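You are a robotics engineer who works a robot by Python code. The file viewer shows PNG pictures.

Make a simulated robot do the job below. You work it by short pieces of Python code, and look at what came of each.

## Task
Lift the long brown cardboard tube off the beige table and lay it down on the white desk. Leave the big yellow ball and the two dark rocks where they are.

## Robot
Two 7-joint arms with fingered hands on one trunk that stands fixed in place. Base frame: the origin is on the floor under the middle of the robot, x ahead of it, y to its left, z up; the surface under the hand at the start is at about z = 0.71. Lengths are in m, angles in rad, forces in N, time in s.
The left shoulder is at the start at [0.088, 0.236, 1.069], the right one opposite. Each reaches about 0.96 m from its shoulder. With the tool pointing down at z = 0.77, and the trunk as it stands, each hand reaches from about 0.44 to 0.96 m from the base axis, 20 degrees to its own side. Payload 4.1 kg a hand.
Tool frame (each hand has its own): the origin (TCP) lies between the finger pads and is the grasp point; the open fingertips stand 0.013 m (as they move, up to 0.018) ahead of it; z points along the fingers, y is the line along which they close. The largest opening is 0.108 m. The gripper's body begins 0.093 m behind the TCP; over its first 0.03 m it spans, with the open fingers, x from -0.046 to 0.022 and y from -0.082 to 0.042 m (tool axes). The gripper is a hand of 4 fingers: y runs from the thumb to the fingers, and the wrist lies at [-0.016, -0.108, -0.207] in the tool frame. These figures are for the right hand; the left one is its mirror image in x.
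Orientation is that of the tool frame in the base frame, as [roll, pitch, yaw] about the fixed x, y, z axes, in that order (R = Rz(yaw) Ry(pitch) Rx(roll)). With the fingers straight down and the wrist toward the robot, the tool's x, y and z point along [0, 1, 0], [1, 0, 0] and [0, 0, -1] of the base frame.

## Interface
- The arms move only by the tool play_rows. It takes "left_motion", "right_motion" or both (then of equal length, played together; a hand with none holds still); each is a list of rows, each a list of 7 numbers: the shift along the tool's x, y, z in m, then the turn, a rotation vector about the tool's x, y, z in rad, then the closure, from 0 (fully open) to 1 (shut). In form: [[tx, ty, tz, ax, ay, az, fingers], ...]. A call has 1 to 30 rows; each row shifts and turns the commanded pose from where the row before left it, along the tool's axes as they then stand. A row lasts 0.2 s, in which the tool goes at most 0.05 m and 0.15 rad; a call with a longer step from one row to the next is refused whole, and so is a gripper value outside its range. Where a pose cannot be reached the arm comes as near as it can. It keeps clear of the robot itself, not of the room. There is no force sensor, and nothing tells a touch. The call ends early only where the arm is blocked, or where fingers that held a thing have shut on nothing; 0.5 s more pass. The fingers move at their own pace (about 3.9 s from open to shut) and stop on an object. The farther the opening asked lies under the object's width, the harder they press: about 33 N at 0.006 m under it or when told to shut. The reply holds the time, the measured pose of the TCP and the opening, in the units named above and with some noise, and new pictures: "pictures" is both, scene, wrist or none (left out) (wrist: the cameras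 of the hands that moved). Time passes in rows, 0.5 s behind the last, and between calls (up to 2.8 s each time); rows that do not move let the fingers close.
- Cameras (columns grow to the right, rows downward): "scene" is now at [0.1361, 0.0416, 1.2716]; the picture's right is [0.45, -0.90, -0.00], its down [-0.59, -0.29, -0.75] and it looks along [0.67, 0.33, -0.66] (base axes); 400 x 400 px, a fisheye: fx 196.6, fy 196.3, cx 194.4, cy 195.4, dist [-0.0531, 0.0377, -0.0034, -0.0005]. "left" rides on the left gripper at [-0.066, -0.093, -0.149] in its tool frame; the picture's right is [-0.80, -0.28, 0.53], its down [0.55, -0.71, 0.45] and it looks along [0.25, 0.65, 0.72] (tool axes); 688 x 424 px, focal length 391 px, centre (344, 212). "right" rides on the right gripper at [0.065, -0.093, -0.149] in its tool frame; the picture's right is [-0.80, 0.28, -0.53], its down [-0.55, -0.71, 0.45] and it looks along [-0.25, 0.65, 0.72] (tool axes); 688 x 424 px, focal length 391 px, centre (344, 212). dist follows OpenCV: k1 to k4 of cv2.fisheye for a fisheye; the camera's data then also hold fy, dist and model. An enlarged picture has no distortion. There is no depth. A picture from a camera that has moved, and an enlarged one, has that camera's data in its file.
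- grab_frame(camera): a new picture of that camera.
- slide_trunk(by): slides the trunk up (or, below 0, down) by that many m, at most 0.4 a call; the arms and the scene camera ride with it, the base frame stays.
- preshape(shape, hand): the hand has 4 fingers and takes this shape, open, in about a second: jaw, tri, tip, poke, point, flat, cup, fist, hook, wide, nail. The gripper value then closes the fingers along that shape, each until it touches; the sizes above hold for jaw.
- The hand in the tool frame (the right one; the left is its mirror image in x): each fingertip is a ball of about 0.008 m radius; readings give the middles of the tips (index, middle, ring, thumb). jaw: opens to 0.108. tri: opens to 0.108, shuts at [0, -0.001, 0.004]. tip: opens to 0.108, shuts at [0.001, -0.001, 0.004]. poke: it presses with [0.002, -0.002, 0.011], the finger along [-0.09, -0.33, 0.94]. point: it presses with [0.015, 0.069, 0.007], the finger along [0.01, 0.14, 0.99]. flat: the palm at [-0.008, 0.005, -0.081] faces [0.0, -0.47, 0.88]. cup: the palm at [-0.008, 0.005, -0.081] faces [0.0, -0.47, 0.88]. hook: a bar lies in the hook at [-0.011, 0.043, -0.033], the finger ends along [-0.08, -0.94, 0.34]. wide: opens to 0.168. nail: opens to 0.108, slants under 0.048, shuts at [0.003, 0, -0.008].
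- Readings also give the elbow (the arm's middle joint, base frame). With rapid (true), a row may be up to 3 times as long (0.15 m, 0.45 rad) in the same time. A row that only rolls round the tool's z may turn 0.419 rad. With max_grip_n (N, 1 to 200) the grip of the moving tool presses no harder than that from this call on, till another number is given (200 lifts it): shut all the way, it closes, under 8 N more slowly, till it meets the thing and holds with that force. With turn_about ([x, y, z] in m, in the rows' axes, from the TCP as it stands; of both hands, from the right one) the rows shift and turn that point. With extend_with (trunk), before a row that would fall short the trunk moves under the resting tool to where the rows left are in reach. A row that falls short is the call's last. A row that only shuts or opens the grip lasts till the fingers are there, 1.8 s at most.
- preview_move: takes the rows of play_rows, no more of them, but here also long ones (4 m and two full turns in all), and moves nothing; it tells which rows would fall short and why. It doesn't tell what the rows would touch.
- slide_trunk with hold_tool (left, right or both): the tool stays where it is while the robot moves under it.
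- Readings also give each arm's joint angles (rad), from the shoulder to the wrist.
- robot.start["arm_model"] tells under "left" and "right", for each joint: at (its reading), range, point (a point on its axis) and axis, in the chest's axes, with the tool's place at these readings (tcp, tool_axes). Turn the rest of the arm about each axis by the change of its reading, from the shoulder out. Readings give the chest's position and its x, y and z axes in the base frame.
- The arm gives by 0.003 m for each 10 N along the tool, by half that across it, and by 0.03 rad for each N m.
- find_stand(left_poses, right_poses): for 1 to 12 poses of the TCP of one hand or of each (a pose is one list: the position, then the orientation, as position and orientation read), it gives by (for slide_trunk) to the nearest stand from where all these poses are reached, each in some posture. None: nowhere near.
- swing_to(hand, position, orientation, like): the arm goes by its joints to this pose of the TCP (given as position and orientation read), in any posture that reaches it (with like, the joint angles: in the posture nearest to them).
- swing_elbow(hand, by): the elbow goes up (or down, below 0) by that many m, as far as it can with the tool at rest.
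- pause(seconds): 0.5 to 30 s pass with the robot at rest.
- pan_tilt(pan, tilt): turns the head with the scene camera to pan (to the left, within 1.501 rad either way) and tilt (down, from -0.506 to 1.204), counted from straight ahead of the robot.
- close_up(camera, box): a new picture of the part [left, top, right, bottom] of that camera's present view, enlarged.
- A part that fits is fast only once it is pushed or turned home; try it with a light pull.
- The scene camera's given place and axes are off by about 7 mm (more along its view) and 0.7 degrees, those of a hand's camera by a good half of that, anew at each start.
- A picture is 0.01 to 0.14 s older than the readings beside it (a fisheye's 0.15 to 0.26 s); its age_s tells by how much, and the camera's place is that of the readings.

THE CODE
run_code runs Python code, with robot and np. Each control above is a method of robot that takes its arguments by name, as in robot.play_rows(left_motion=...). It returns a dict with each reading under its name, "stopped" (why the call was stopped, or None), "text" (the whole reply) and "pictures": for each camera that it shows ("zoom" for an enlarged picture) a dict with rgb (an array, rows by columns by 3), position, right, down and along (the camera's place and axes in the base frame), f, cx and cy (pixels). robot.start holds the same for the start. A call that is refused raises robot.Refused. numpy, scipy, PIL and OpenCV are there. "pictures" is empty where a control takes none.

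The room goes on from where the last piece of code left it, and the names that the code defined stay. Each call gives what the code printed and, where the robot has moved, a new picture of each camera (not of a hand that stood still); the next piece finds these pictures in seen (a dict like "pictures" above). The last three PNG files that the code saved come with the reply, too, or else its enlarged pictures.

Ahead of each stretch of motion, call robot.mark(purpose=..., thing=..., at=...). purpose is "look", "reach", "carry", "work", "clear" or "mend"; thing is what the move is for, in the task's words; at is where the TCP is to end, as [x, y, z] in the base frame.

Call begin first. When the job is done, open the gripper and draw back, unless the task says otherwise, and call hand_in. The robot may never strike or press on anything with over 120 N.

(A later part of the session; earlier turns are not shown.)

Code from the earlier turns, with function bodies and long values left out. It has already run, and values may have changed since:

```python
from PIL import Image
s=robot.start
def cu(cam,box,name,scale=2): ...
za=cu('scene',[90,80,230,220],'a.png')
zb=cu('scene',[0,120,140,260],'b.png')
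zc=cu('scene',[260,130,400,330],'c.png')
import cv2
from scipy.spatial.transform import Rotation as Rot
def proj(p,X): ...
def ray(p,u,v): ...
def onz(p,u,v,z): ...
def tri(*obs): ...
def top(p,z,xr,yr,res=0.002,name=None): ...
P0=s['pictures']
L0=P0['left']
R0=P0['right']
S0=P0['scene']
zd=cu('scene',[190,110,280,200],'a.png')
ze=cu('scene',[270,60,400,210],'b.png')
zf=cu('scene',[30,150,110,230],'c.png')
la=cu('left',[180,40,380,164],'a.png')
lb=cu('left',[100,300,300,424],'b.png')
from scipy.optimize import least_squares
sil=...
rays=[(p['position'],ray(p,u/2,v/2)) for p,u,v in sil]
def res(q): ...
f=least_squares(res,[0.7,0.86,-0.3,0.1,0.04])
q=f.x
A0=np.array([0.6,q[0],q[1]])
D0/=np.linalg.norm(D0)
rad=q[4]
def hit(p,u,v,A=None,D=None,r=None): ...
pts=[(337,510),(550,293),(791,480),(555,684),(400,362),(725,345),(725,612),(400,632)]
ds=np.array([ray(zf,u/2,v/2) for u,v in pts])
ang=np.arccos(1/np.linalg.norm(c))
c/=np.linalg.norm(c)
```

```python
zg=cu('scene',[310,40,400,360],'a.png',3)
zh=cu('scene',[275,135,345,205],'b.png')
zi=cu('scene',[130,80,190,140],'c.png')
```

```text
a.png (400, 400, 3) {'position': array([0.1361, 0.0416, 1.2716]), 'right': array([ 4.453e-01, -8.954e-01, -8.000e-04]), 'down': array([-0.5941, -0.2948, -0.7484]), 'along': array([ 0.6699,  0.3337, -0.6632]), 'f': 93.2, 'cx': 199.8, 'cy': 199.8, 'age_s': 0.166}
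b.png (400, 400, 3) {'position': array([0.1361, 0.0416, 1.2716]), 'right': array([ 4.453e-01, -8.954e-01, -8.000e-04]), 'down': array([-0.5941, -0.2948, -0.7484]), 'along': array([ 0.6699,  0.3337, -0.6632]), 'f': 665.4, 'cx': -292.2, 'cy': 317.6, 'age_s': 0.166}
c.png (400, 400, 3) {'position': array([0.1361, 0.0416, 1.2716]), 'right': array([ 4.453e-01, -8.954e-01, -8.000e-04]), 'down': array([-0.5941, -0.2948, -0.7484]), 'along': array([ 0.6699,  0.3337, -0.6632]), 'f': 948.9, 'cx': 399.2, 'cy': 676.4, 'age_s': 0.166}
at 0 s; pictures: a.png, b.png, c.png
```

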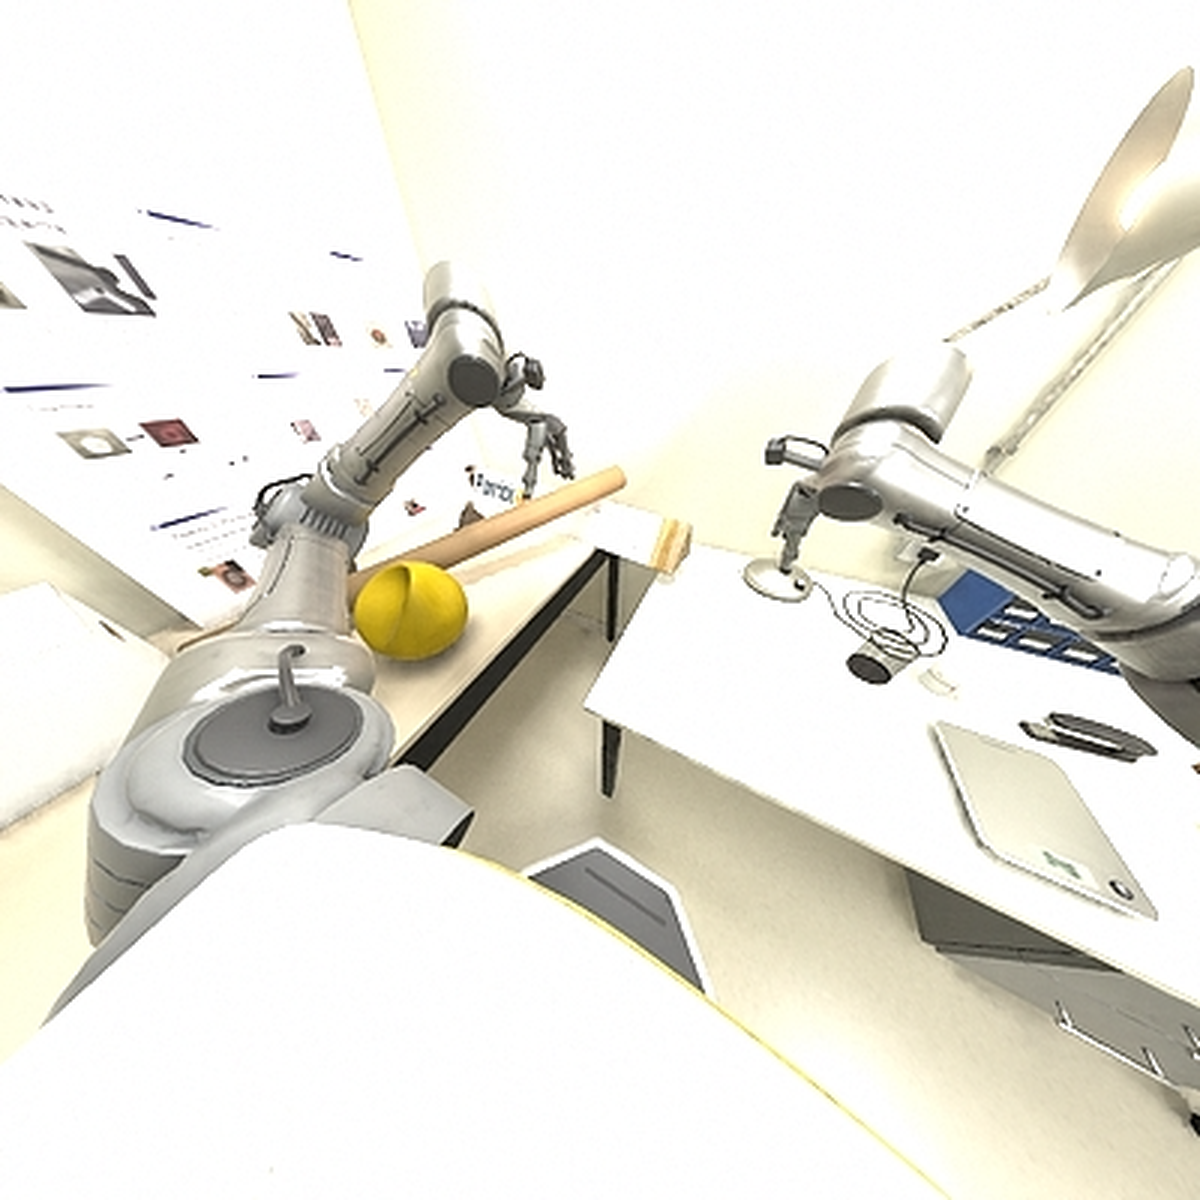

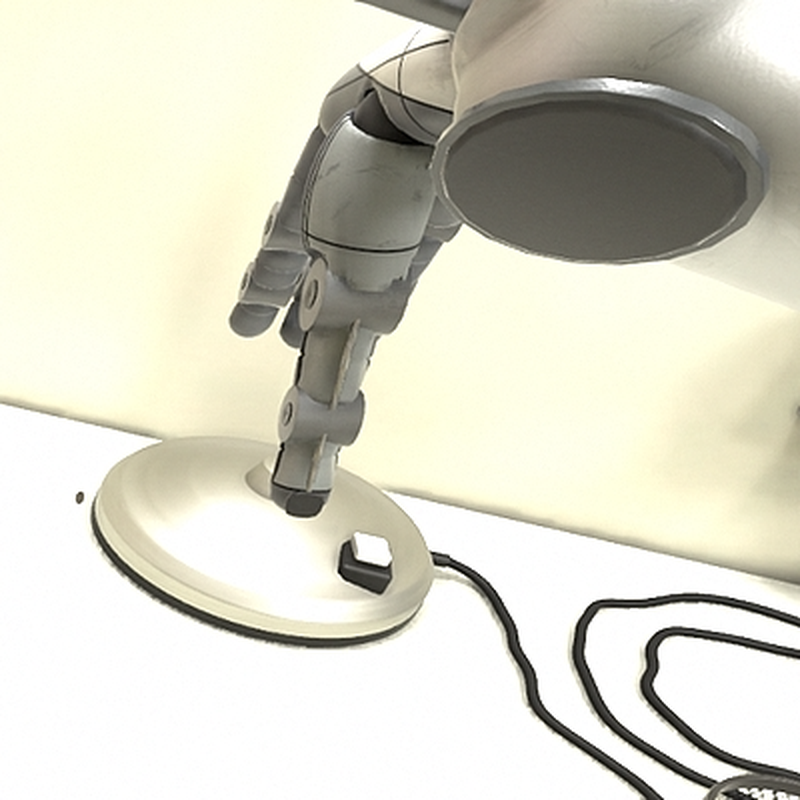

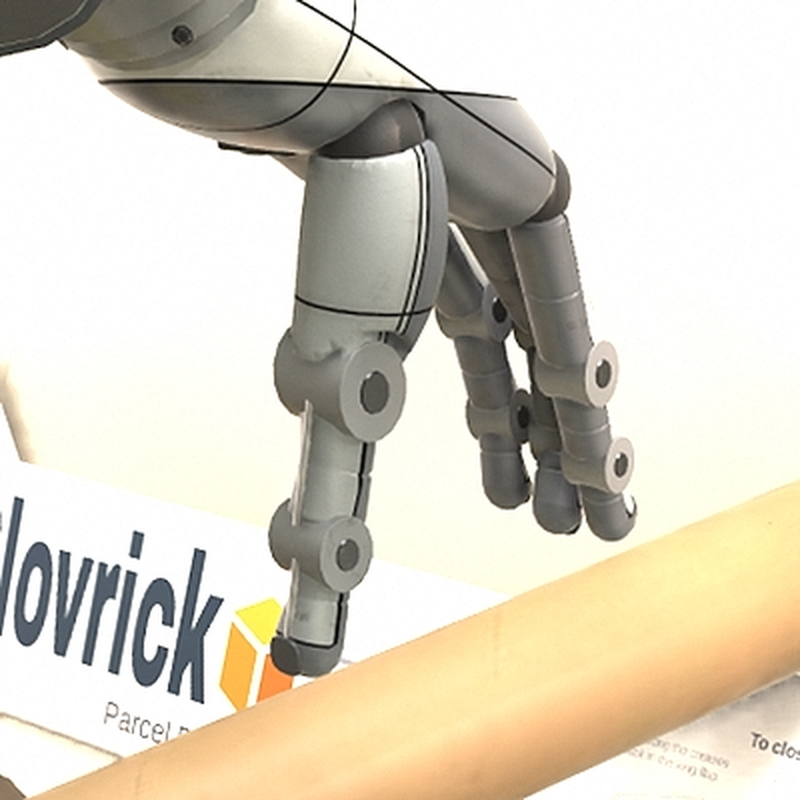

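```python
def pose(r,h): return np.array(r[h+'_position']),Rot.from_euler('xyz',r[h+'_orientation']).as_matrix()
def tips(r,h):
    p,R=pose(r,h);return p+np.array(r[h+'_fingertips'])@R.T
def corr(p,e):
    M=np.stack([p['right'],p['down'],p['along']],1)
    M2=M@Rot.from_rotvec(e[3:]).as_matrix()
    o=dict(p);o['position']=p['position']+M@e[:3];o['right'],o['down'],o['along']=M2.T
    return o
for p in (S0,za,zb,zc,zd,ze,zf,zg,zh,zi):p['cam']=0
for p in (L0,la,lb):p['cam']=1
R0['cam']=2
tl=tips(s,'left');tr=tips(s,'right')
known=[(zi,610,516,tl[0]),(zi,556,509,tl[1]),(zi,505,485,tl[2]),(zi,308,648,tl[3]),(zh,249,319,tr[0]),(zh,301,490,tr[3]),
       (L0,654,398,tl[0]),(L0,604,430,tl[1]),(L0,553,453,tl[2]),(R0,713,394,tr[0]),(R0,763,428,tr[1]),(R0,820,452,tr[2])]
shared=[[(zd,421,629),(L0,1056,252),(R0,269,249)],[(zd,524,359),(L0,965,46),(R0,421,22)],[(zd,523,509),(R0,436,146)],[(zd,783,607),(L0,1137,26),(R0,614,293)],
        [(zd,222,475),(L0,840,299)]]
def cyl(q):
    a=np.array([0.6,q[0],q[1]]);d=np.array([1,q[2],q[3]]);return a,d/np.linalg.norm(d),q[4]
def resb(x):
    E=x[:18].reshape(3,6);out=[]
    for i,(sp,sr) in enumerate([(0.005,0.008),(0.003,0.005),(0.003,0.005)]):
        out+=list(E[i,:3]/sp/np.array([1,1,1.5]))+list(E[i,3:]/sr)
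    C=lambda p:corr(p,E[p['cam']])
    for p,u,v,X in known:
        c=C(p);out+=list(np.cross(ray(c,u/2,v/2),X-c['position'])/0.0015)
    for ob in shared:
        o=[(C(p),u/2,v/2) for p,u,v in ob];X,_=tri(*o)
        for c,u,v in o: out+=list(np.cross(ray(c,u,v),X-c['position'])/0.001)
    a,d,r=cyl(x[18:])
    for p,u,v in sil:
        c=C(p);n=np.cross(ray(c,u/2,v/2),d);n/=np.linalg.norm(n);out.append((abs((c['position']-a)@n)-r)/0.001)
    return np.array(out)
fb=least_squares(resb,np.r_[np.zeros(18),q],x_scale=0.01)
E=fb.x[:18].reshape(3,6);print(np.round(E,4));print(fb.x[18:]);print(np.round(fb.fun,1))
print('sd',np.sqrt(np.diag(np.linalg.inv(fb.jac.T@fb.jac)))[18:])
C=lambda p:corr(p,E[p['cam']])
A0,D0,rad=cyl(fb.x[18:])
for ob in shared+[[(za,600,512),(L0,714,426)]]: print(tri(*[(C(p),u/2,v/2) for p,u,v in ob]))
print('far end',hit(C(la),650/2,188/2),hit(C(zd),165/2,78/2),hit(C(za),688/2,282/2))
print('last seen',hit(C(zf),312/2,420/2),hit(C(zf),316/2,495/2))
```

```text
[[ 0.0035  0.0007  0.0029 -0.0069  0.0022  0.0039]
 [ 0.003  -0.0001 -0.0062  0.0041  0.0035 -0.0025]
 [ 0.0006  0.0001  0.0022  0.0004  0.0006 -0.0002]]
[ 0.65222269  0.87708268 -0.51919854  0.14788688  0.04016584]
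[ 0.7  0.1  0.4 -0.9  0.3  0.5  1.  -0.  -1.4  0.8  0.7 -0.5  0.2  0.
  0.5  0.1  0.1 -0.  -0.5  0.7 -0.2  0.3 -0.5 -0.1  0.3 -0.2  0.4 -0.2
 -0.  -0.4 -0.4 -0.3 -0.9  0.4 -0.1  0.7 -0.7  0.5 -0.5 -0.  -0.1 -0.1
  0.5  0.4  0.8 -0.1 -0.2 -0.  -0.1 -0.2 -0.   0.   0.2 -0.1 -0.2  0.5
 -0.1 -0.2 -0.2 -0.1  0.4 -0.2  0.2  0.1  0.   0.3 -0.2 -0.5 -0.  -0.2
  0.5 -0.1  0.2 -0.2  0.4 -0.3  0.2 -0.3 -0.1  0.  -0.2  0.1  0.3 -0.1
  0.2 -0.3  0.2 -0.  -0.  -0.   0.   0.   0.  -0.1 -0.2 -0.2  0.2  0.1
 -0.  -0.2  0.  -0.1  0.3  0.2  0.   0.6  0.6  0.6  1.1  0.3 -0.6 -0.1
  0.5 -0.6 -0.1 -0.5 -0.6 -1.3]
sd [0.00721147 0.00476904 0.01234128 0.00869253 0.00046594]
(array([0.84778133, 0.14524293, 0.75616516]), [0.0005095276323126929, 0.0003134454564402598, 0.0004901006407709805])
(array([0.92280626, 0.13304994, 0.89160325]), [0.0002844718787026273, 0.0005208966330604172, 0.0005098609801419346])
(array([1.00555973, 0.1225019 , 0.75336071]), [0.0004909084301992993, 0.0004909084301993173])
(array([ 1.04083105, -0.04477013,  0.70653318]), [0.00025252433221161695, 0.0003120013554653991, 0.0004429325665723974])
(array([0.89072248, 0.28589331, 0.79685327]), [3.2977554427356604e-05, 3.297755442731216e-05])
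(array([0.8933203 , 0.4276985 , 0.75433865]), [0.00020794842871188816, 0.00020794842871172935])
far end (array([1.03397864, 0.39219179, 0.96935736]), np.float64(0.5126937217089327)) (array([1.03361421, 0.39255982, 0.96948277]), np.float64(0.5122212123651384)) (array([1.03123699, 0.39101849, 0.96604658]), np.float64(0.510386377692447))
last seen (array([0.31790141, 0.7603108 , 0.85915646]), np.float64(-0.29995118007436083)) (array([0.29901905, 0.77131547, 0.81171745]), np.float64(-0.32776811965141306))
at 0 s; pictures: none, as the robot has not moved
```

```python
zj=cu('scene',[0,195,30,225],'a.png');zj['cam']=0
def overlay(p,name,A,D,r,ts,scale=2,extra=()):
    c=C(p);im=cv2.resize(p['rgb'],None,fx=scale,fy=scale,interpolation=cv2.INTER_CUBIC)
    e1=np.cross([0,0,1],D);e1/=np.linalg.norm(e1);e2=np.cross(D,e1);an=np.linspace(0,2*np.pi,40)
    for t in ts:
        X=A+t*D+r*(np.outer(np.cos(an),e1)+np.outer(np.sin(an),e2));uv=proj(c,X)*scale
        if np.abs(uv).max()>5000: continue
        cv2.polylines(im,[np.round(uv).astype(np.int32)],True,(255,0,0),1);cv2.putText(im,'%.2f'%t,tuple(int(a) for a in uv[10]),0,0.45,(0,0,255),1)
    for X in extra:
        uv=proj(c,X)*scale;cv2.circle(im,tuple(int(a) for a in uv),4,(0,255,0),1)
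    Image.fromarray(im).save(name)
overlay(zb,'b.png',A0,D0,rad,np.arange(-0.7,0.3,0.1))
```

```text
a.png (400, 400, 3) {'position': array([0.1361, 0.0416, 1.2716]), 'right': array([ 4.453e-01, -8.954e-01, -8.000e-04]), 'down': array([-0.5941, -0.2948, -0.7484]), 'along': array([ 0.6699,  0.3337, -0.6632]), 'f': 866.3, 'cx': 1392.6, 'cy': 95.0, 'age_s': 0.166}
at 0 s; pictures: a.png, b.png
```

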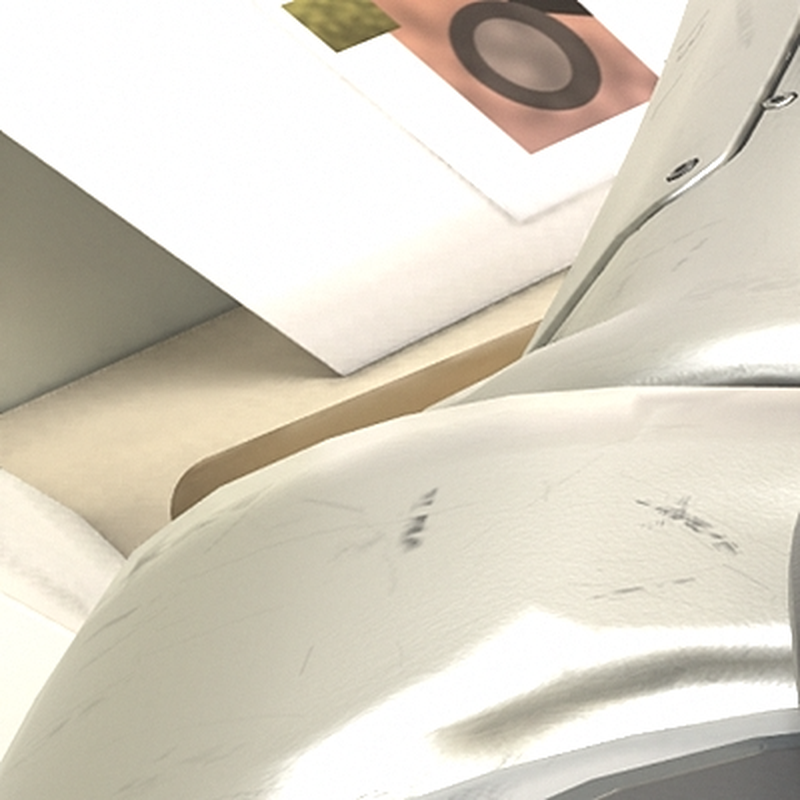

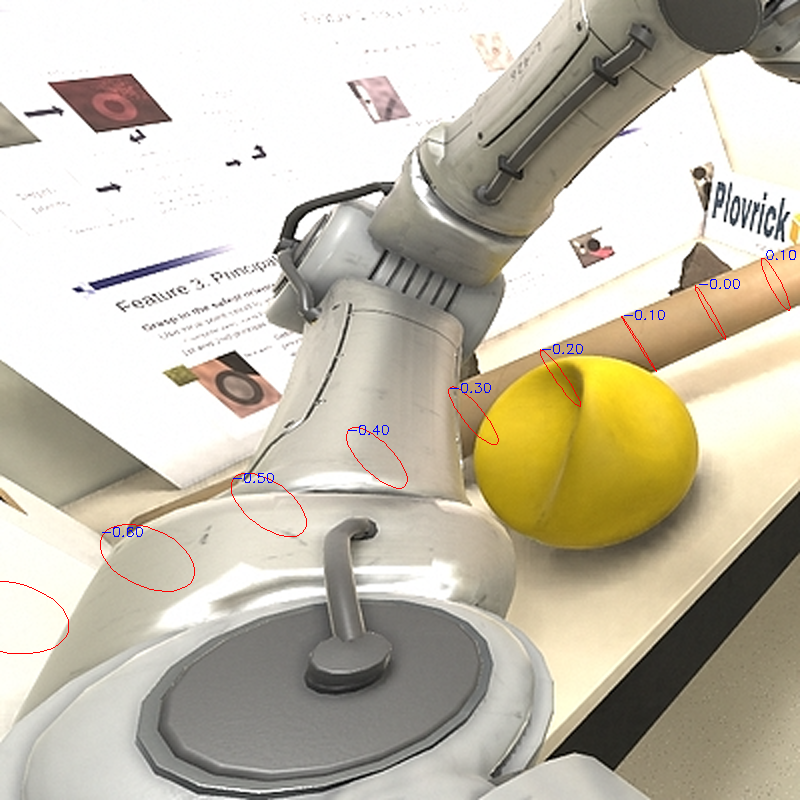

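```python
zk=cu('scene',[0,150,100,330],'c.png');zk['cam']=0
robot.mark(purpose='look',thing='white desk',at=[0.574,0.354,1.083])
r=robot.pan_tilt(pan=-0.65,tilt=0.55)
print(r['text'])
S1=r['pictures']['scene'];S1['cam']=0
Image.fromarray(S1['rgb']).resize((1200,1200),Image.LANCZOS).save('a.png')
top(C(S1),0.707,(-0.4,1.3),(-1.6,0.6),0.002,'b.png')
```

```text
c.png (400, 400, 3) {'position': array([0.1361, 0.0416, 1.2716]), 'right': array([ 4.453e-01, -8.954e-01, -8.000e-04]), 'down': array([-0.5941, -0.2948, -0.7484]), 'along': array([ 0.6699,  0.3337, -0.6632]), 'f': 158.2, 'cx': 339.1, 'cy': 60.5, 'age_s': 0.166}
t: 1.7
left_position: [0.5737, 0.3546, 1.0825]
left_orientation: [-3.138, 0.002, 1.571]
left_finger_gap: 0.1078
left_shape: jaw
left_fingertips: [[-0.0095, 0.0607, 0.0047], [0.0101, 0.0618, 0.0035], [0.028, 0.0612, -0.0006], [0.0074, -0.0608, 0.0026]]
left_joint angles: [0.986, 1.309, -0.257, 2.161, 1.356, -1.787, 0.916]
left_elbow: [0.2845, 0.5682, 1.0763]
right_position: [0.6429, -0.0549, 1.0178]
right_orientation: [-3.139, 0.003, 1.57]
right_finger_gap: 0.1079
right_shape: jaw
right_fingertips: [[0.0081, 0.0612, 0.004], [-0.0103, 0.062, 0.0043], [-0.0277, 0.0622, -0.0002], [-0.0064, -0.0608, 0.0023]]
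right_joint angles: [1.415, 0.719, -0.894, 2.002, 1.031, -1.824, 1.379]
right_elbow: [0.4504, -0.3701, 1.0822]
trunk travel left (down, up): [-0.566, 0.374]
chest position: [0.0047, 0.0006, 1.0589]
chest axes: [[1.0, 0.0, -0.0042], [0.0, 1.0, -0.0011], [0.0042, 0.0011, 1.0]]
head pan, tilt: [-0.648, 0.55]
at 2 s; pictures: scene, c.png, a.png, b.png
```

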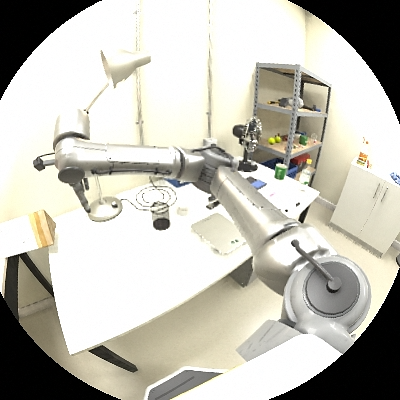

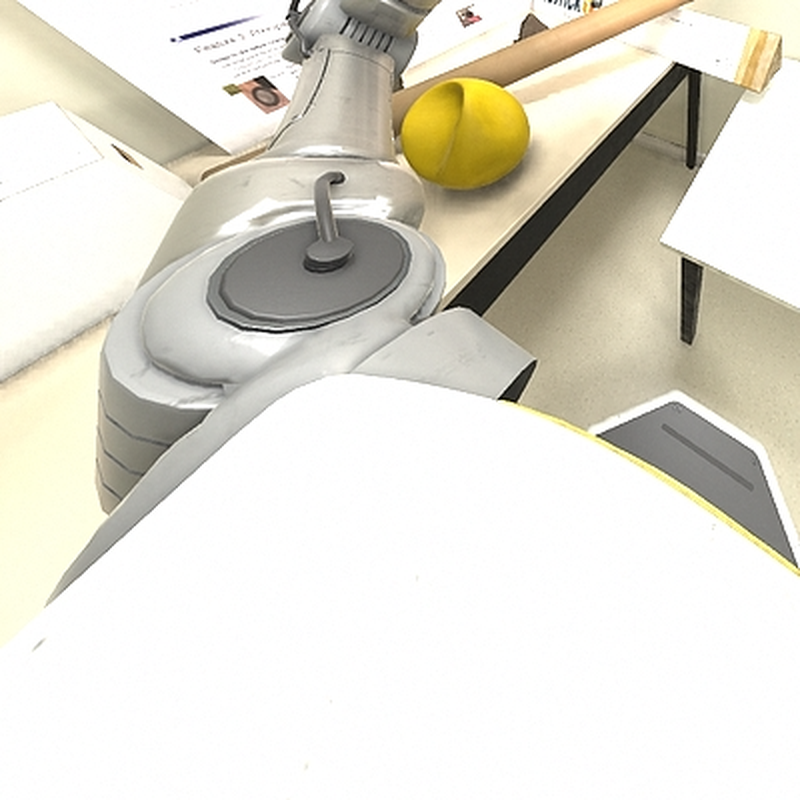

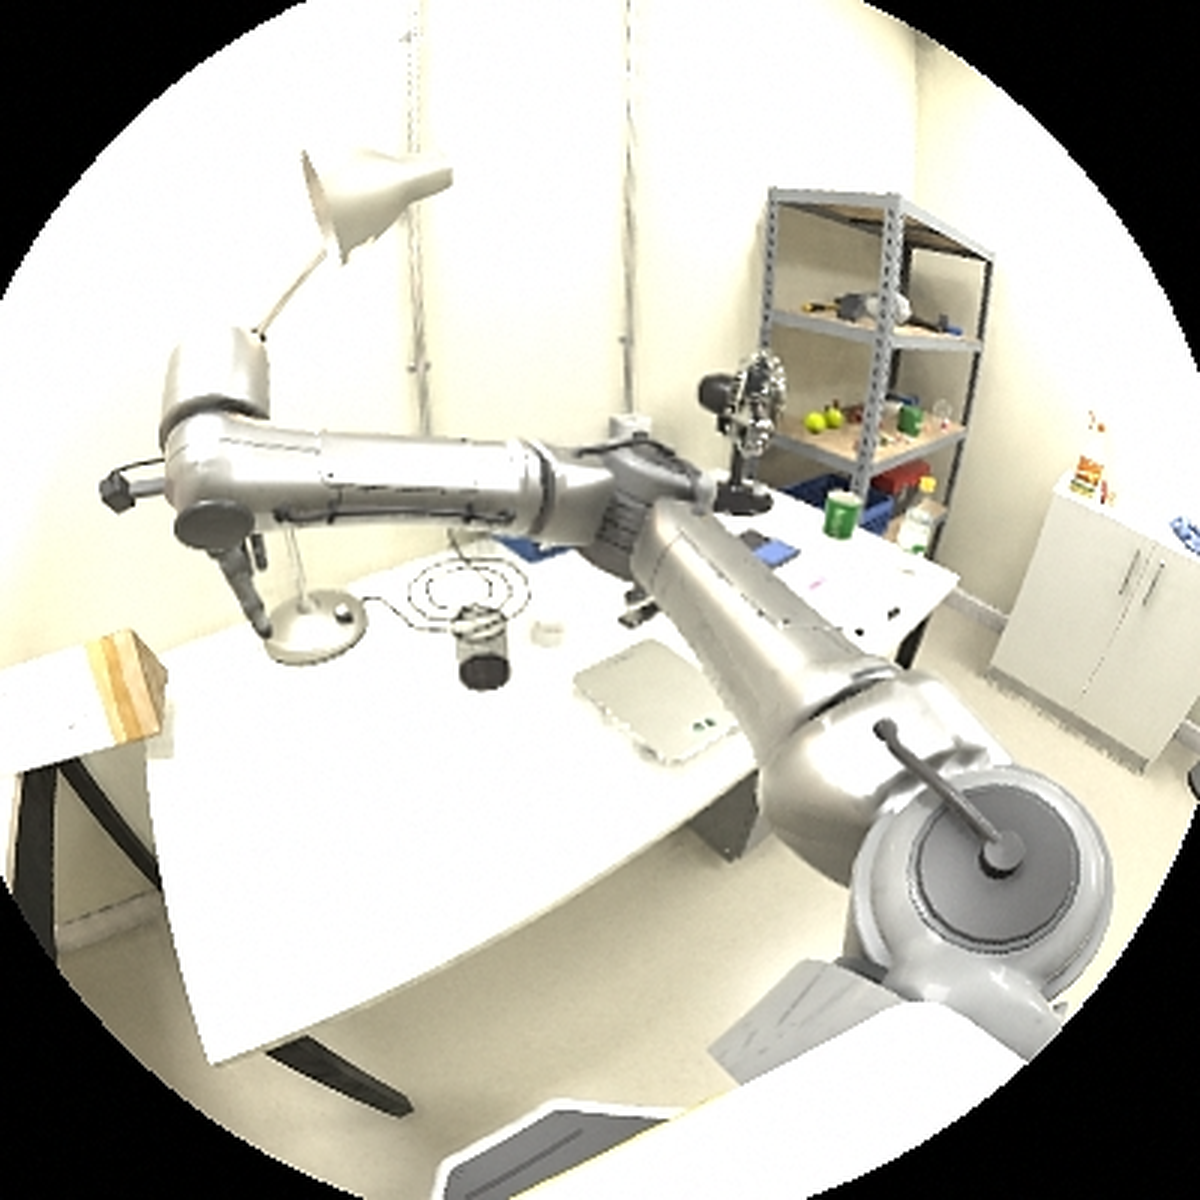

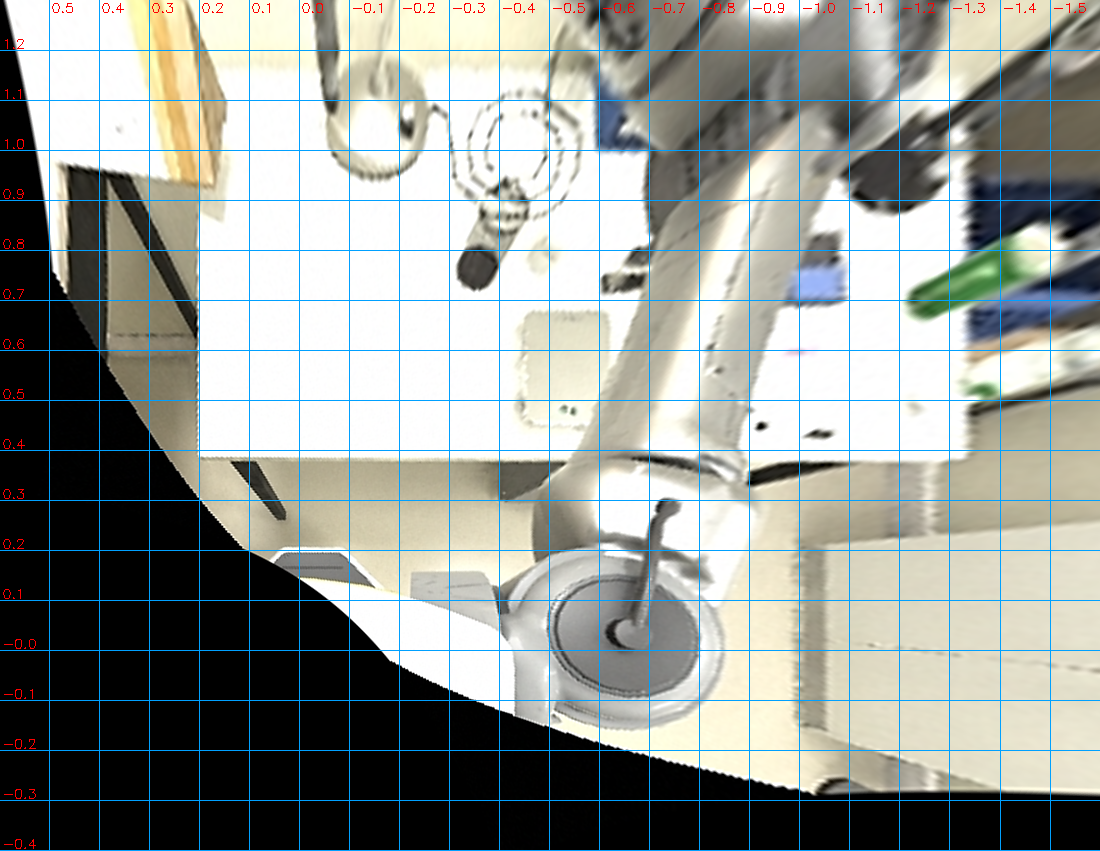

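```python
ya=cu('scene',[70,35,170,135],'a.png');ya['cam']=0
yb=cu('scene',[25,165,135,275],'b.png');yb['cam']=0
yc=cu('scene',[135,170,255,290],'c.png');yc['cam']=0
```

```text
a.png (400, 400, 3) {'position': array([ 0.1325, -0.057 ,  1.2877]), 'right': array([-0.6039, -0.7971,  0.0034]), 'down': array([-0.4204,  0.3149, -0.8509]), 'along': array([ 0.6772, -0.5153, -0.5252]), 'f': 375.9, 'cx': 425.8, 'cy': 520.8, 'age_s': 0.172}
b.png (400, 400, 3) {'position': array([ 0.1325, -0.057 ,  1.2877]), 'right': array([-0.6039, -0.7971,  0.0034]), 'down': array([-0.4204,  0.3149, -0.8509]), 'along': array([ 0.6772, -0.5153, -0.5252]), 'f': 396.3, 'cx': 524.6, 'cy': 119.9, 'age_s': 0.172}
c.png (400, 400, 3) {'position': array([ 0.1325, -0.057 ,  1.2877]), 'right': array([-0.6039, -0.7971,  0.0034]), 'down': array([-0.4204,  0.3149, -0.8509]), 'along': array([ 0.6772, -0.5153, -0.5252]), 'f': 572.8, 'cx': 197.5, 'cy': 80.4, 'age_s': 0.172}
at 2 s; pictures: a.png, b.png, c.png
```

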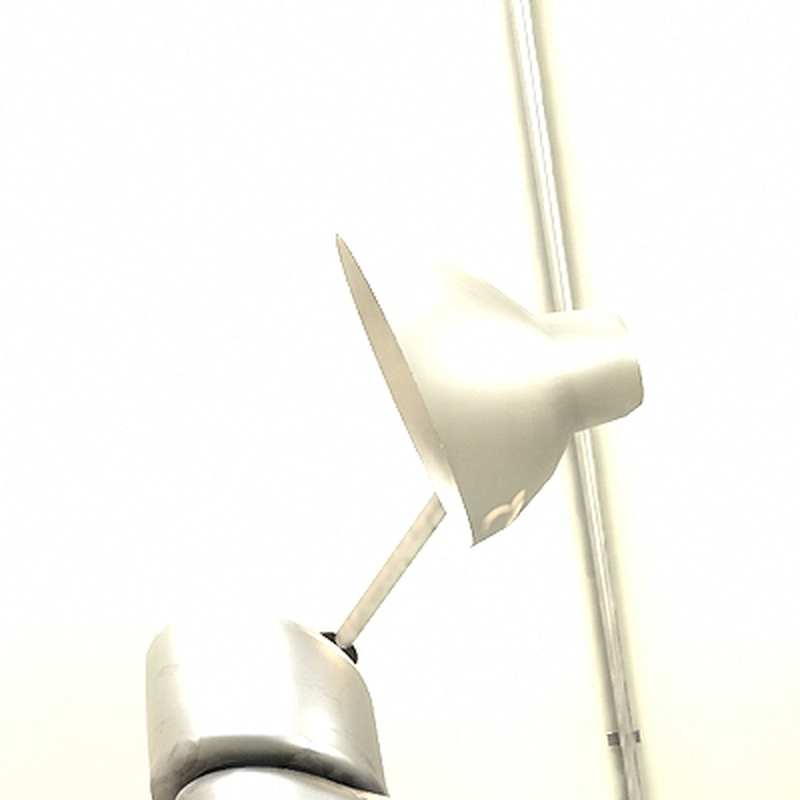

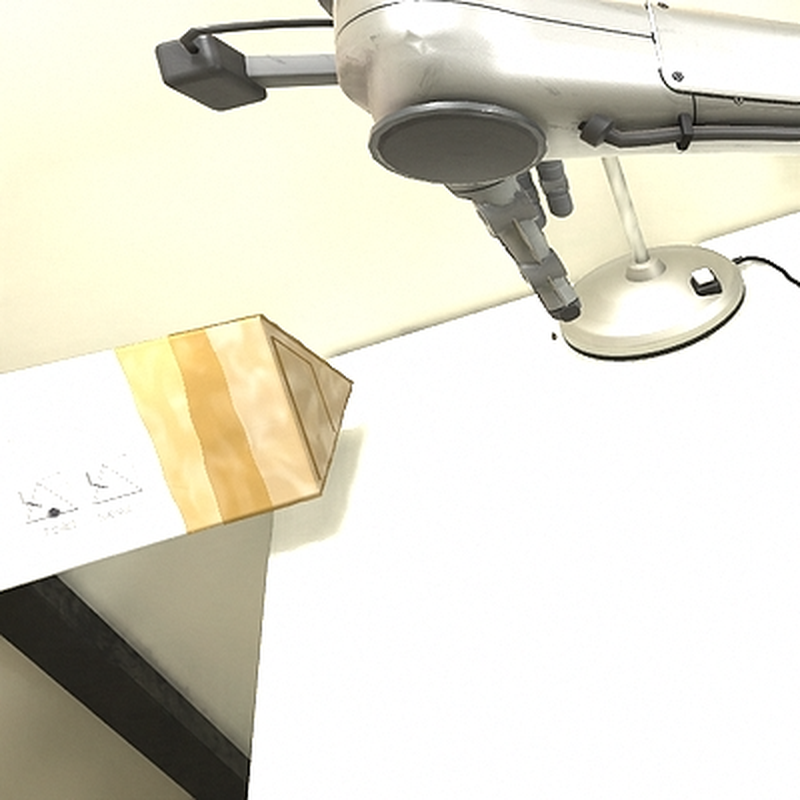

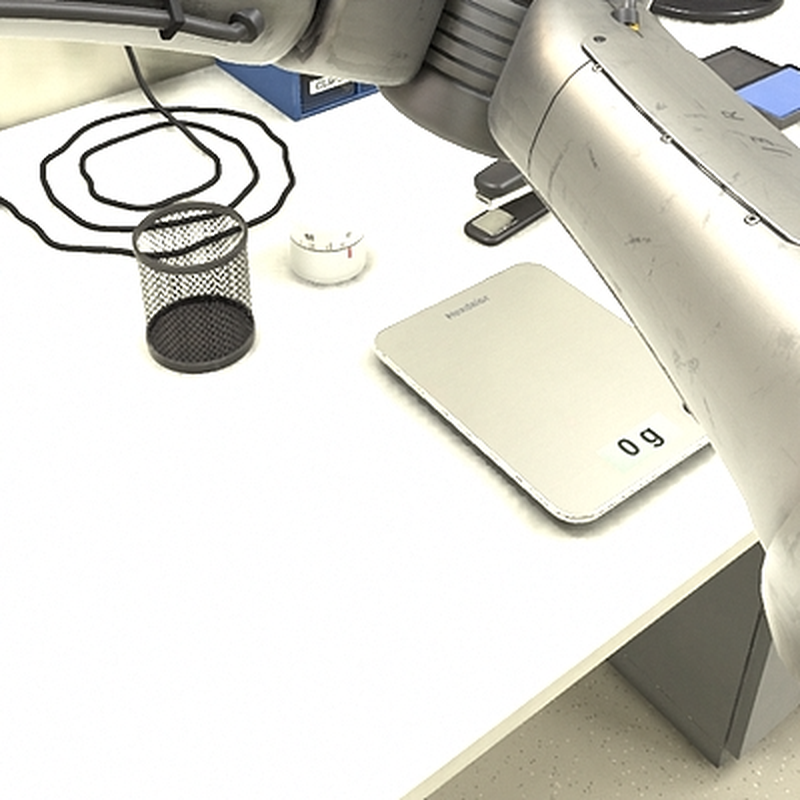

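```python
shared[0].append((yb,321,494));shared[1].append((yb,262,315));shared[2].append((yb,353,382));shared[3].append((yb,554,336));shared[4].append((yb,54,513))
sil+=[(zj,205,458),(zj,538,320)]
def resb2(x):
    out=list(resb(x[:23]));E=x[:18].reshape(3,6);Cc=lambda p:corr(p,E[p['cam']])
    a,d,r=cyl(x[18:23])
    zt=tri(*[(Cc(p),u/2,v/2) for p,u,v in shared[0]])[0][2]
    tn=hit(Cc(zj),172/2,500/2,a,d,r)[1]
    out.append(((a+tn*d)[2]-r*np.sqrt(1-d[2]**2)-zt)/0.003)
    return np.array(out)
fb=least_squares(resb2,fb.x,x_scale=0.01)
E=fb.x[:18].reshape(3,6);print(np.round(E,4));print(fb.x[18:]);print(np.abs(fb.fun).max(),fb.fun[-4:])
print('sd',np.sqrt(np.diag(np.linalg.inv(fb.jac.T@fb.jac)))[18:])
A0,D0,rad=cyl(fb.x[18:])
T=lambda *ob:tri(*[(C(p),u/2,v/2) for p,u,v in ob])
Z=lambda p,u,v,z,sc=2:np.round(onz(C(p),u/sc,v/sc,z),3)
for ob in shared: print(T(*ob))
tF=np.mean([hit(C(la),650/2,188/2)[1],hit(C(zd),165/2,78/2)[1]]);tN=hit(C(zj),172/2,500/2)[1]
print('ends',tF,tN,tF-tN,A0+tF*D0,A0+tN*D0,'mid',A0+(tF+tN)/2*D0,D0)
print('lamp rim top',T((ya,337,235),(ze,787,85)),'bottom',T((ya,472,546),(ze,615,394)))
print('lamp knob',T((yb,705,276),(zh,372,546)))
print('lamp base',[Z(yb,u,v,0.707) for u,v in [(562,338),(585,357),(620,362),(680,351),(730,320),(745,290)]])
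print('cup',[Z(yc,u,v,0.707) for u,v in [(147,345),(195,374),(256,335)]])
print('scale',[Z(yc,u,v,0.72) for u,v in [(376,345),(570,523)]])
print('desk front',[Z(yc,u,v,0.707) for u,v in [(400,798),(755,528)]],'left',[Z(yb,u,v,0.707) for u,v in [(271,515),(249,795)]],'back',[Z(yb,u,v,0.707) for u,v in [(330,357),(530,297)]])
print('printer',[Z(zj,u,v,0.755) for u,v in [(2,468),(125,555)]],[Z(zk,u,v,0.755) for u,v in [(2,385),(125,303),(165,165)]])
print('poster',[Z(zj,u,v,0.755) for u,v in [(345,376),(570,267)]],[Z(za,u,v,0.755) for u,v in [(2,468),(208,368)]],'wall',[Z(zj,u,v,0.755) for u,v in [(2,413),(240,305)]])
print('rock tip',T((za,203,378),(lb,105,600)))
ds=np.array([ray(C(zf),u/2,v/2) for u,v in pts]);c=np.linalg.lstsq(ds,np.ones(len(ds)),rcond=None)[0];ang=np.arccos(1/np.linalg.norm(c));c/=np.linalg.norm(c)
o=C(zf)['position'];t=(o[2]-0.755)/(np.sin(ang)-c[2]);ball=o+c*t;ballr=t*np.sin(ang);print('ball',ball,ballr)
```

```text
[[ 0.0035  0.0022  0.0039 -0.0039  0.0031  0.002 ]
 [ 0.0031  0.     -0.0074  0.0051  0.0039 -0.004 ]
 [ 0.0005  0.0003  0.0017  0.002   0.0009  0.0005]]
[ 0.65091051  0.87751735 -0.52212638  0.15312219  0.04009099]
1.6337281794083032 [-1.46828702  0.23768117  0.34198026  0.09015758]
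sd [0.00503929 0.00329608 0.00688878 0.00399311 0.00035351]
(array([0.84604348, 0.14483009, 0.75952229]), [0.0002381881068507112, 0.0005396028661457244, 0.0005451853129690543, 0.000513459068030073])
(array([0.92156018, 0.13275306, 0.89332056]), [0.0003005561387798217, 0.0003354496460194916, 0.0006316337603570524, 0.0005835608158123377])
(array([1.00177113, 0.12220663, 0.75789841]), [0.0006127552940159827, 0.00028653068417892804, 0.0003523854084540002])
(array([ 1.03773478, -0.04406882,  0.71085946]), [0.0002153838147966622, 0.00036819605156983396, 0.0005525813201889972, 8.60961389136799e-05])
(array([0.88807582, 0.28505662, 0.80018021]), [0.0003369528375537644, 8.57539006354488e-05, 0.0002937524279486014])
ends 0.5101206510845542 -0.5799061247285608 1.090026775813115 [1.04808454 0.41695375 0.94612904] [0.09061665 0.916873   0.79951946] mid [0.56935059 0.66691338 0.87282425] [ 0.87838933 -0.45863024  0.1345009 ]
lamp rim top (array([ 0.76541347, -0.19017898,  1.43968481]), [0.00017478514531670122, 0.00017478514531639732]) bottom (array([ 0.80377143, -0.23464103,  1.29965942]), [0.00018459999757592415, 0.00018459999757545754])
lamp knob (array([ 0.99957679, -0.20883553,  0.74855975]), [0.0019101286119968222, 0.0019101286119964673])
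lamp base [array([ 1.034, -0.051,  0.707]), array([ 0.982, -0.065,  0.707]), array([ 0.95 , -0.093,  0.707]), array([ 0.929, -0.151,  0.707]), array([ 0.952, -0.215,  0.707]), array([ 1.002, -0.25 ,  0.707])]
cup [array([ 0.771, -0.315,  0.707]), array([ 0.721, -0.328,  0.707]), array([ 0.731, -0.387,  0.707])]
scale [array([ 0.654, -0.444,  0.72 ]), array([ 0.449, -0.441,  0.72 ])]
desk front [array([ 0.384, -0.259,  0.707]), array([ 0.383, -0.54 ,  0.707])] left [array([0.916, 0.2  , 0.707]), array([0.639, 0.2  , 0.707])] back [array([1.152, 0.16 , 0.707]), array([ 1.146, -0.035,  0.707])]
printer [array([0.05 , 1.163, 0.755]), array([0.055, 1.063, 0.755])] [array([-0.169,  0.835,  0.755]), array([-0.071,  0.848,  0.755]), array([0.052, 1.2  , 0.755])]
poster [array([0.127, 1.112, 0.755]), array([0.196, 1.112, 0.755])] [array([0.666, 1.12 , 0.755]), array([0.999, 1.123, 0.755])] wall [array([0.06 , 1.205, 0.755]), array([0.125, 1.205, 0.755])]
rock tip (array([0.76560999, 0.84072909, 0.88055348]), [0.0006804840903051677, 0.0006804840903049001])
ball [0.3509324  0.57795113 0.85543864] 0.10043864345251777
at 2 s; pictures: none, as the robot has not moved
```

```python
AM=s['arm_model']
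def fk(h,qq,chest):
    m=AM[h];P=np.array(m['point'],float);Ax=np.array(m['axis'],float);Ax/=np.linalg.norm(Ax,axis=1)[:,None]
    R=np.eye(3);t=np.zeros(3);out=[]
    for i in range(7):
        out.append(R@P[i]+t)
        Ri=Rot.from_rotvec(Ax[i]*(qq[i]-m['at'][i])).as_matrix()
        t=t+R@(P[i]-Ri@P[i]);R=R@Ri
    Rc=np.array(s['chest axes']).T
    return (Rc@(R@np.array(m['tcp'])+t))+chest, Rc@R@np.array(m['tool_axes']).T, np.array(out)@Rc.T+chest
ch0=np.array(s['chest position'])
print(fk('left',s['left_joint angles'],ch0))
def ik(h,p,R,chest,q0,ez=None):
    rg=np.array(AM[h]['range'])
    def f(qq):
        a,b,J=fk(h,qq,chest)
        o=list((a-p)*100)+list(Rot.from_matrix(b.T@R).as_rotvec()*30)+list((qq-q0)*0.05)
        if ez is not None:o.append((J[3][2]-ez)*10)
        return o
    x=least_squares(f,np.clip(q0,rg[:,0]+1e-3,rg[:,1]-1e-3),bounds=(rg[:,0],rg[:,1]))
    return x.x,np.linalg.norm(x.fun[:6])
def Ry_(yaw,slope=0.0):
    y=np.array([np.cos(yaw),np.sin(yaw),0]);d=np.array([np.sin(yaw)*np.cos(slope),-np.cos(yaw)*np.cos(slope),np.sin(slope)])
    x=-d;return np.stack([x,y,np.cross(x,y)],1)
mid=A0+(tF+tN)/2*D0
yawG=np.arctan2(D0[1],D0[0])+np.pi/2;slG=np.arcsin(D0[2]);RG=Ry_(yawG,slG);print(np.degrees([yawG,slG]),RG)
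pG=mid+0.012*RG[:,2]
RP=Ry_(np.radians(-60));pP=np.array([0.628,-0.184,0.738])
def segd(a,b,c):
    t=np.clip((c-a)@(b-a)/((b-a)@(b-a)),0,1);return np.linalg.norm(a+t*(b-a)-c)
q0=np.array(s['left_joint angles'])
for dz in (0,0.12):
  for nm,p,R in (('grasp',pG,RG),('over',pP+[0,0,0.25],RP),('place',pP,RP)):
    for ez in (None,1.05+dz,1.15+dz):
        qq,e=ik('left',p,R,ch0+[0,0,dz],q0,ez);J=fk('left',qq,ch0+[0,0,dz])[2]
        print(dz,nm,ez,np.round(qq,2),round(e,3),'elbow',np.round(J[3],2),'wrist',np.round(J[5],2),'ball gap',round(segd(J[3],J[5],ball)-ballr,3))
def rowsfor(p,R,path,g):
    rows=[]
    for i,(p2,R2) in enumerate(path):
        rows.append([float(a) for a in np.r_[R.T@(p2-p),Rot.from_matrix(R.T@R2).as_rotvec(),g[i] if hasattr(g,'__len__') else g]]);p,R=p2,R2
    return rows
pl,Rl=pose(r,'left')
pv=robot.preview_move(left_motion=rowsfor(pl,Rl,[(pG-0.15*RG[:,2],RG),(pG,RG),(pG+[0.02,0,0.15],RG),(np.array([0.6,0.25,1.02]),Ry_(0)),(pP+[0,0,0.25],RP),(pP,RP)],0))
print(pv)
```

```text
(array([0.56962398, 0.3538697 , 1.08626468]), array([[-1.95469997e-03,  1.00002428e+00,  3.03334208e-03],
       [ 9.99999492e-01,  1.96672747e-03, -1.20258027e-04],
       [-1.21400783e-04,  3.03226314e-03, -1.00002721e+00]]), array([[0.07033624, 0.16508784, 1.0592272 ],
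       [0.08848777, 0.23579675, 1.0685627 ],
       [0.139631  , 0.33861577, 1.06506247],
       [0.28128083, 0.56798852, 1.07648422],
       [0.34201729, 0.50383389, 1.14261827],
       [0.46073774, 0.36985367, 1.2929383 ],
       [0.49398149, 0.36994961, 1.24901893]]))
[62.42975072  7.72976017] [[-0.87838933  0.46283581  0.11922752]
 [ 0.45863024  0.88644403 -0.06225183]
 [-0.1345009   0.         -0.99091347]]
0 grasp None [ 0.23  1.29 -0.06  1.78  0.73 -1.53  1.38] 0.0 elbow [0.15 0.6  0.96] wrist [0.48 0.59 1.06] ball gap 0.062
0 grasp 1.05 [ 0.27  1.54 -0.33  1.81  0.89 -1.31  1.57] 0.0 elbow [0.14 0.62 1.05] wrist [0.48 0.59 1.06] ball gap 0.104
0 grasp 1.15 [ 0.97  1.77 -1.31  1.85  0.99 -1.03  1.77] 0.0 elbow [0.15 0.61 1.15] wrist [0.48 0.59 1.06] ball gap 0.135
0 over None [ 1.44  0.25 -0.82  1.56  1.15 -1.43  0.41] 0.0 elbow [0.47 0.2  1.04] wrist [ 0.59 -0.08  1.2 ] ball gap 0.336
0 over 1.05 [ 1.47  0.28 -0.86  1.56  1.18 -1.4   0.42] 0.0 elbow [0.47 0.21 1.05] wrist [ 0.59 -0.08  1.2 ] ball gap 0.335
0 over 1.15 [ 1.71  0.45 -1.22  1.58  1.44 -1.06  0.52] 0.0 elbow [0.47 0.24 1.15] wrist [ 0.59 -0.08  1.2 ] ball gap 0.365
0 place None [ 1.08  0.19 -1.06  1.5   0.84 -1.12  0.34] 0.0 elbow [0.43 0.22 0.89] wrist [ 0.59 -0.08  0.95] ball gap 0.271
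0 place 1.05 [ 1.51  0.34 -1.67  1.54  1.07 -0.62  0.76] 0.0 elbow [0.48 0.22 1.05] wrist [ 0.59 -0.08  0.95] ball gap 0.321
0 place 1.15 [ 1.83  0.25 -2.17  1.51  0.9  -0.18  1.32] 0.002 elbow [0.46 0.16 1.15] wrist [ 0.59 -0.08  0.95] ball gap 0.419
0.12 grasp None [ 0.15  1.16 -0.18  1.7   0.56 -1.34  1.43] 0.0 elbow [0.14 0.59 1.03] wrist [0.48 0.59 1.06] ball gap 0.094
0.12 grasp 1.17 [ 0.43  1.55 -0.86  1.74  0.75 -1.02  1.83] 0.0 elbow [0.16 0.61 1.17] wrist [0.48 0.59 1.06] ball gap 0.139
0.12 grasp 1.27 [ 1.41  1.62 -2.16  1.75  0.73 -0.72  2.17] 0.001 elbow [0.21 0.59 1.27] wrist [0.48 0.59 1.06] ball gap 0.146
0.12 over None [ 1.26  0.23 -0.94  1.59  0.99 -1.3   0.4 ] 0.0 elbow [0.46 0.22 1.08] wrist [ 0.59 -0.08  1.2 ] ball gap 0.341
0.12 over 1.17 [ 1.47  0.38 -1.25  1.62  1.18 -1.02  0.55] 0.0 elbow [0.48 0.24 1.17] wrist [ 0.59 -0.08  1.2 ] ball gap 0.377
0.12 over 1.27 [ 1.74  0.44 -1.61  1.63  1.35 -0.69  0.68] 0.0 elbow [0.47 0.23 1.27] wrist [ 0.59 -0.08  1.2 ] ball gap 0.452
0.12 place None [ 0.95  0.11 -1.14  1.29  0.75 -0.92  0.24] 0.0 elbow [0.4  0.2  0.96] wrist [ 0.59 -0.08  0.95] ball gap 0.294
0.12 place 1.17 [ 1.6   0.12 -2.28  1.22  0.39 -0.07  1.75] 0.009 elbow [0.47 0.15 1.16] wrist [ 0.59 -0.08  0.95] ball gap 0.441
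0.12 place 1.27 [ 1.61  0.11 -2.31  1.18  0.22 -0.03  1.94] 0.149 elbow [0.46 0.14 1.17] wrist [ 0.59 -0.08  0.95] ball gap 0.445
{'stopped': None, 'text': 'left hand would fall short: row 5, 6 (row 5: the arm would meet the other arm; short by 0.183 m and 0.436 rad; another posture of the arm reaches the last pose; with extend_with the robot looks for a place from which the rows are in reach)\nleft fingertips at the last pose, as now bent (base frame): [[0.651, -0.241, 0.735], [0.668, -0.232, 0.735], [0.683, -0.223, 0.739], [0.603, -0.127, 0.737]]', 'left hand would fall short': 'row 5, 6 (row 5: the arm would meet the other arm; short by 0.183 m and 0.436 rad; another posture of the arm reaches the last pose; with extend_with the robot looks for a place from which the rows are in reach)', 'left fingertips at the last pose, as now bent (base frame)': [[0.651, -0.241, 0.735], [0.668, -0.232, 0.735], [0.683, -0.223, 0.739], [0.603, -0.127, 0.737]], 'pictures': {}}
at 2 s; pictures: scene
```

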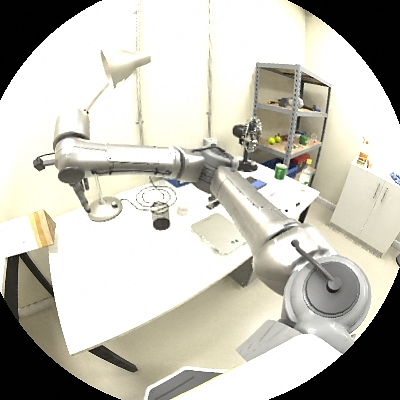

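```python
robot.mark(purpose='reach',thing='long brown cardboard tube',at=[float(a) for a in pG])
r=robot.slide_trunk(by=0.14,hold_tool='left');print(r['text'])
xa=cu('scene',[60,70,160,170],'a.png');xa['cam']=0
robot.mark(purpose='look',thing='long brown cardboard tube',at=[float(a) for a in r['left_position']])
r=robot.pan_tilt(pan=0.5,tilt=0.76)
S2=r['pictures']['scene'];S2['cam']=0
xb=cu('scene',[90,100,230,240],'b.png');xb['cam']=0
xc=cu('scene',[0,150,120,270],'c.png');xc['cam']=0
```

```text
t: 4.3
left_position: [0.5735, 0.3556, 1.0819]
left_orientation: [-3.138, 0.002, 1.571]
left_finger_gap: 0.1078
left_shape: jaw
left_fingertips: [[-0.0095, 0.0607, 0.0047], [0.0101, 0.0618, 0.0035], [0.028, 0.0612, -0.0006], [0.0074, -0.0608, 0.0026]]
left_joint angles: [0.63, 1.267, -0.286, 2.295, 1.086, -1.581, 0.944]
left_elbow: [0.2382, 0.583, 1.1376]
right_position: [0.6438, -0.0544, 1.1559]
right_orientation: [-3.139, 0.003, 1.57]
right_finger_gap: 0.1079
right_shape: jaw
right_fingertips: [[0.0081, 0.0612, 0.004], [-0.0103, 0.062, 0.0043], [-0.0277, 0.0622, -0.0002], [-0.0064, -0.0608, 0.0023]]
right_joint angles: [1.412, 0.719, -0.895, 2.005, 1.03, -1.822, 1.381]
right_elbow: [0.4489, -0.3702, 1.224]
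trunk travel left (down, up): [-0.706, 0.234]
chest position: [0.0055, 0.0012, 1.1998]
chest axes: [[1.0, 0.0, -0.0041], [0.0, 1.0, -0.0011], [0.0041, 0.0011, 1.0]]
head pan, tilt: [-0.649, 0.55]
a.png (400, 400, 3) {'position': array([ 0.133 , -0.0569,  1.4278]), 'right': array([-0.604 , -0.797 ,  0.0034]), 'down': array([-0.4203,  0.3149, -0.851 ]), 'along': array([ 0.6772, -0.5154, -0.5251]), 'f': 468.5, 'cx': 483.3, 'cy': 456.6, 'age_s': 0.171}
b.png (400, 400, 3) {'position': array([0.1334, 0.044 , 1.4082]), 'right': array([ 0.4784, -0.8781, -0.0009]), 'down': array([-0.6071, -0.3301, -0.7228]), 'along': array([ 0.6344,  0.3464, -0.691 ]), 'f': 460.6, 'cx': 306.1, 'cy': 279.8, 'age_s': 0.173}
c.png (400, 400, 3) {'position': array([0.1334, 0.044 , 1.4082]), 'right': array([ 0.4784, -0.8781, -0.0009]), 'down': array([-0.6071, -0.3301, -0.7228]), 'along': array([ 0.6344,  0.3464, -0.691 ]), 'f': 299.5, 'cx': 520.1, 'cy': 157.2, 'age_s': 0.173}
at 6 s; pictures: scene, right, a.png, b.png, c.png
```

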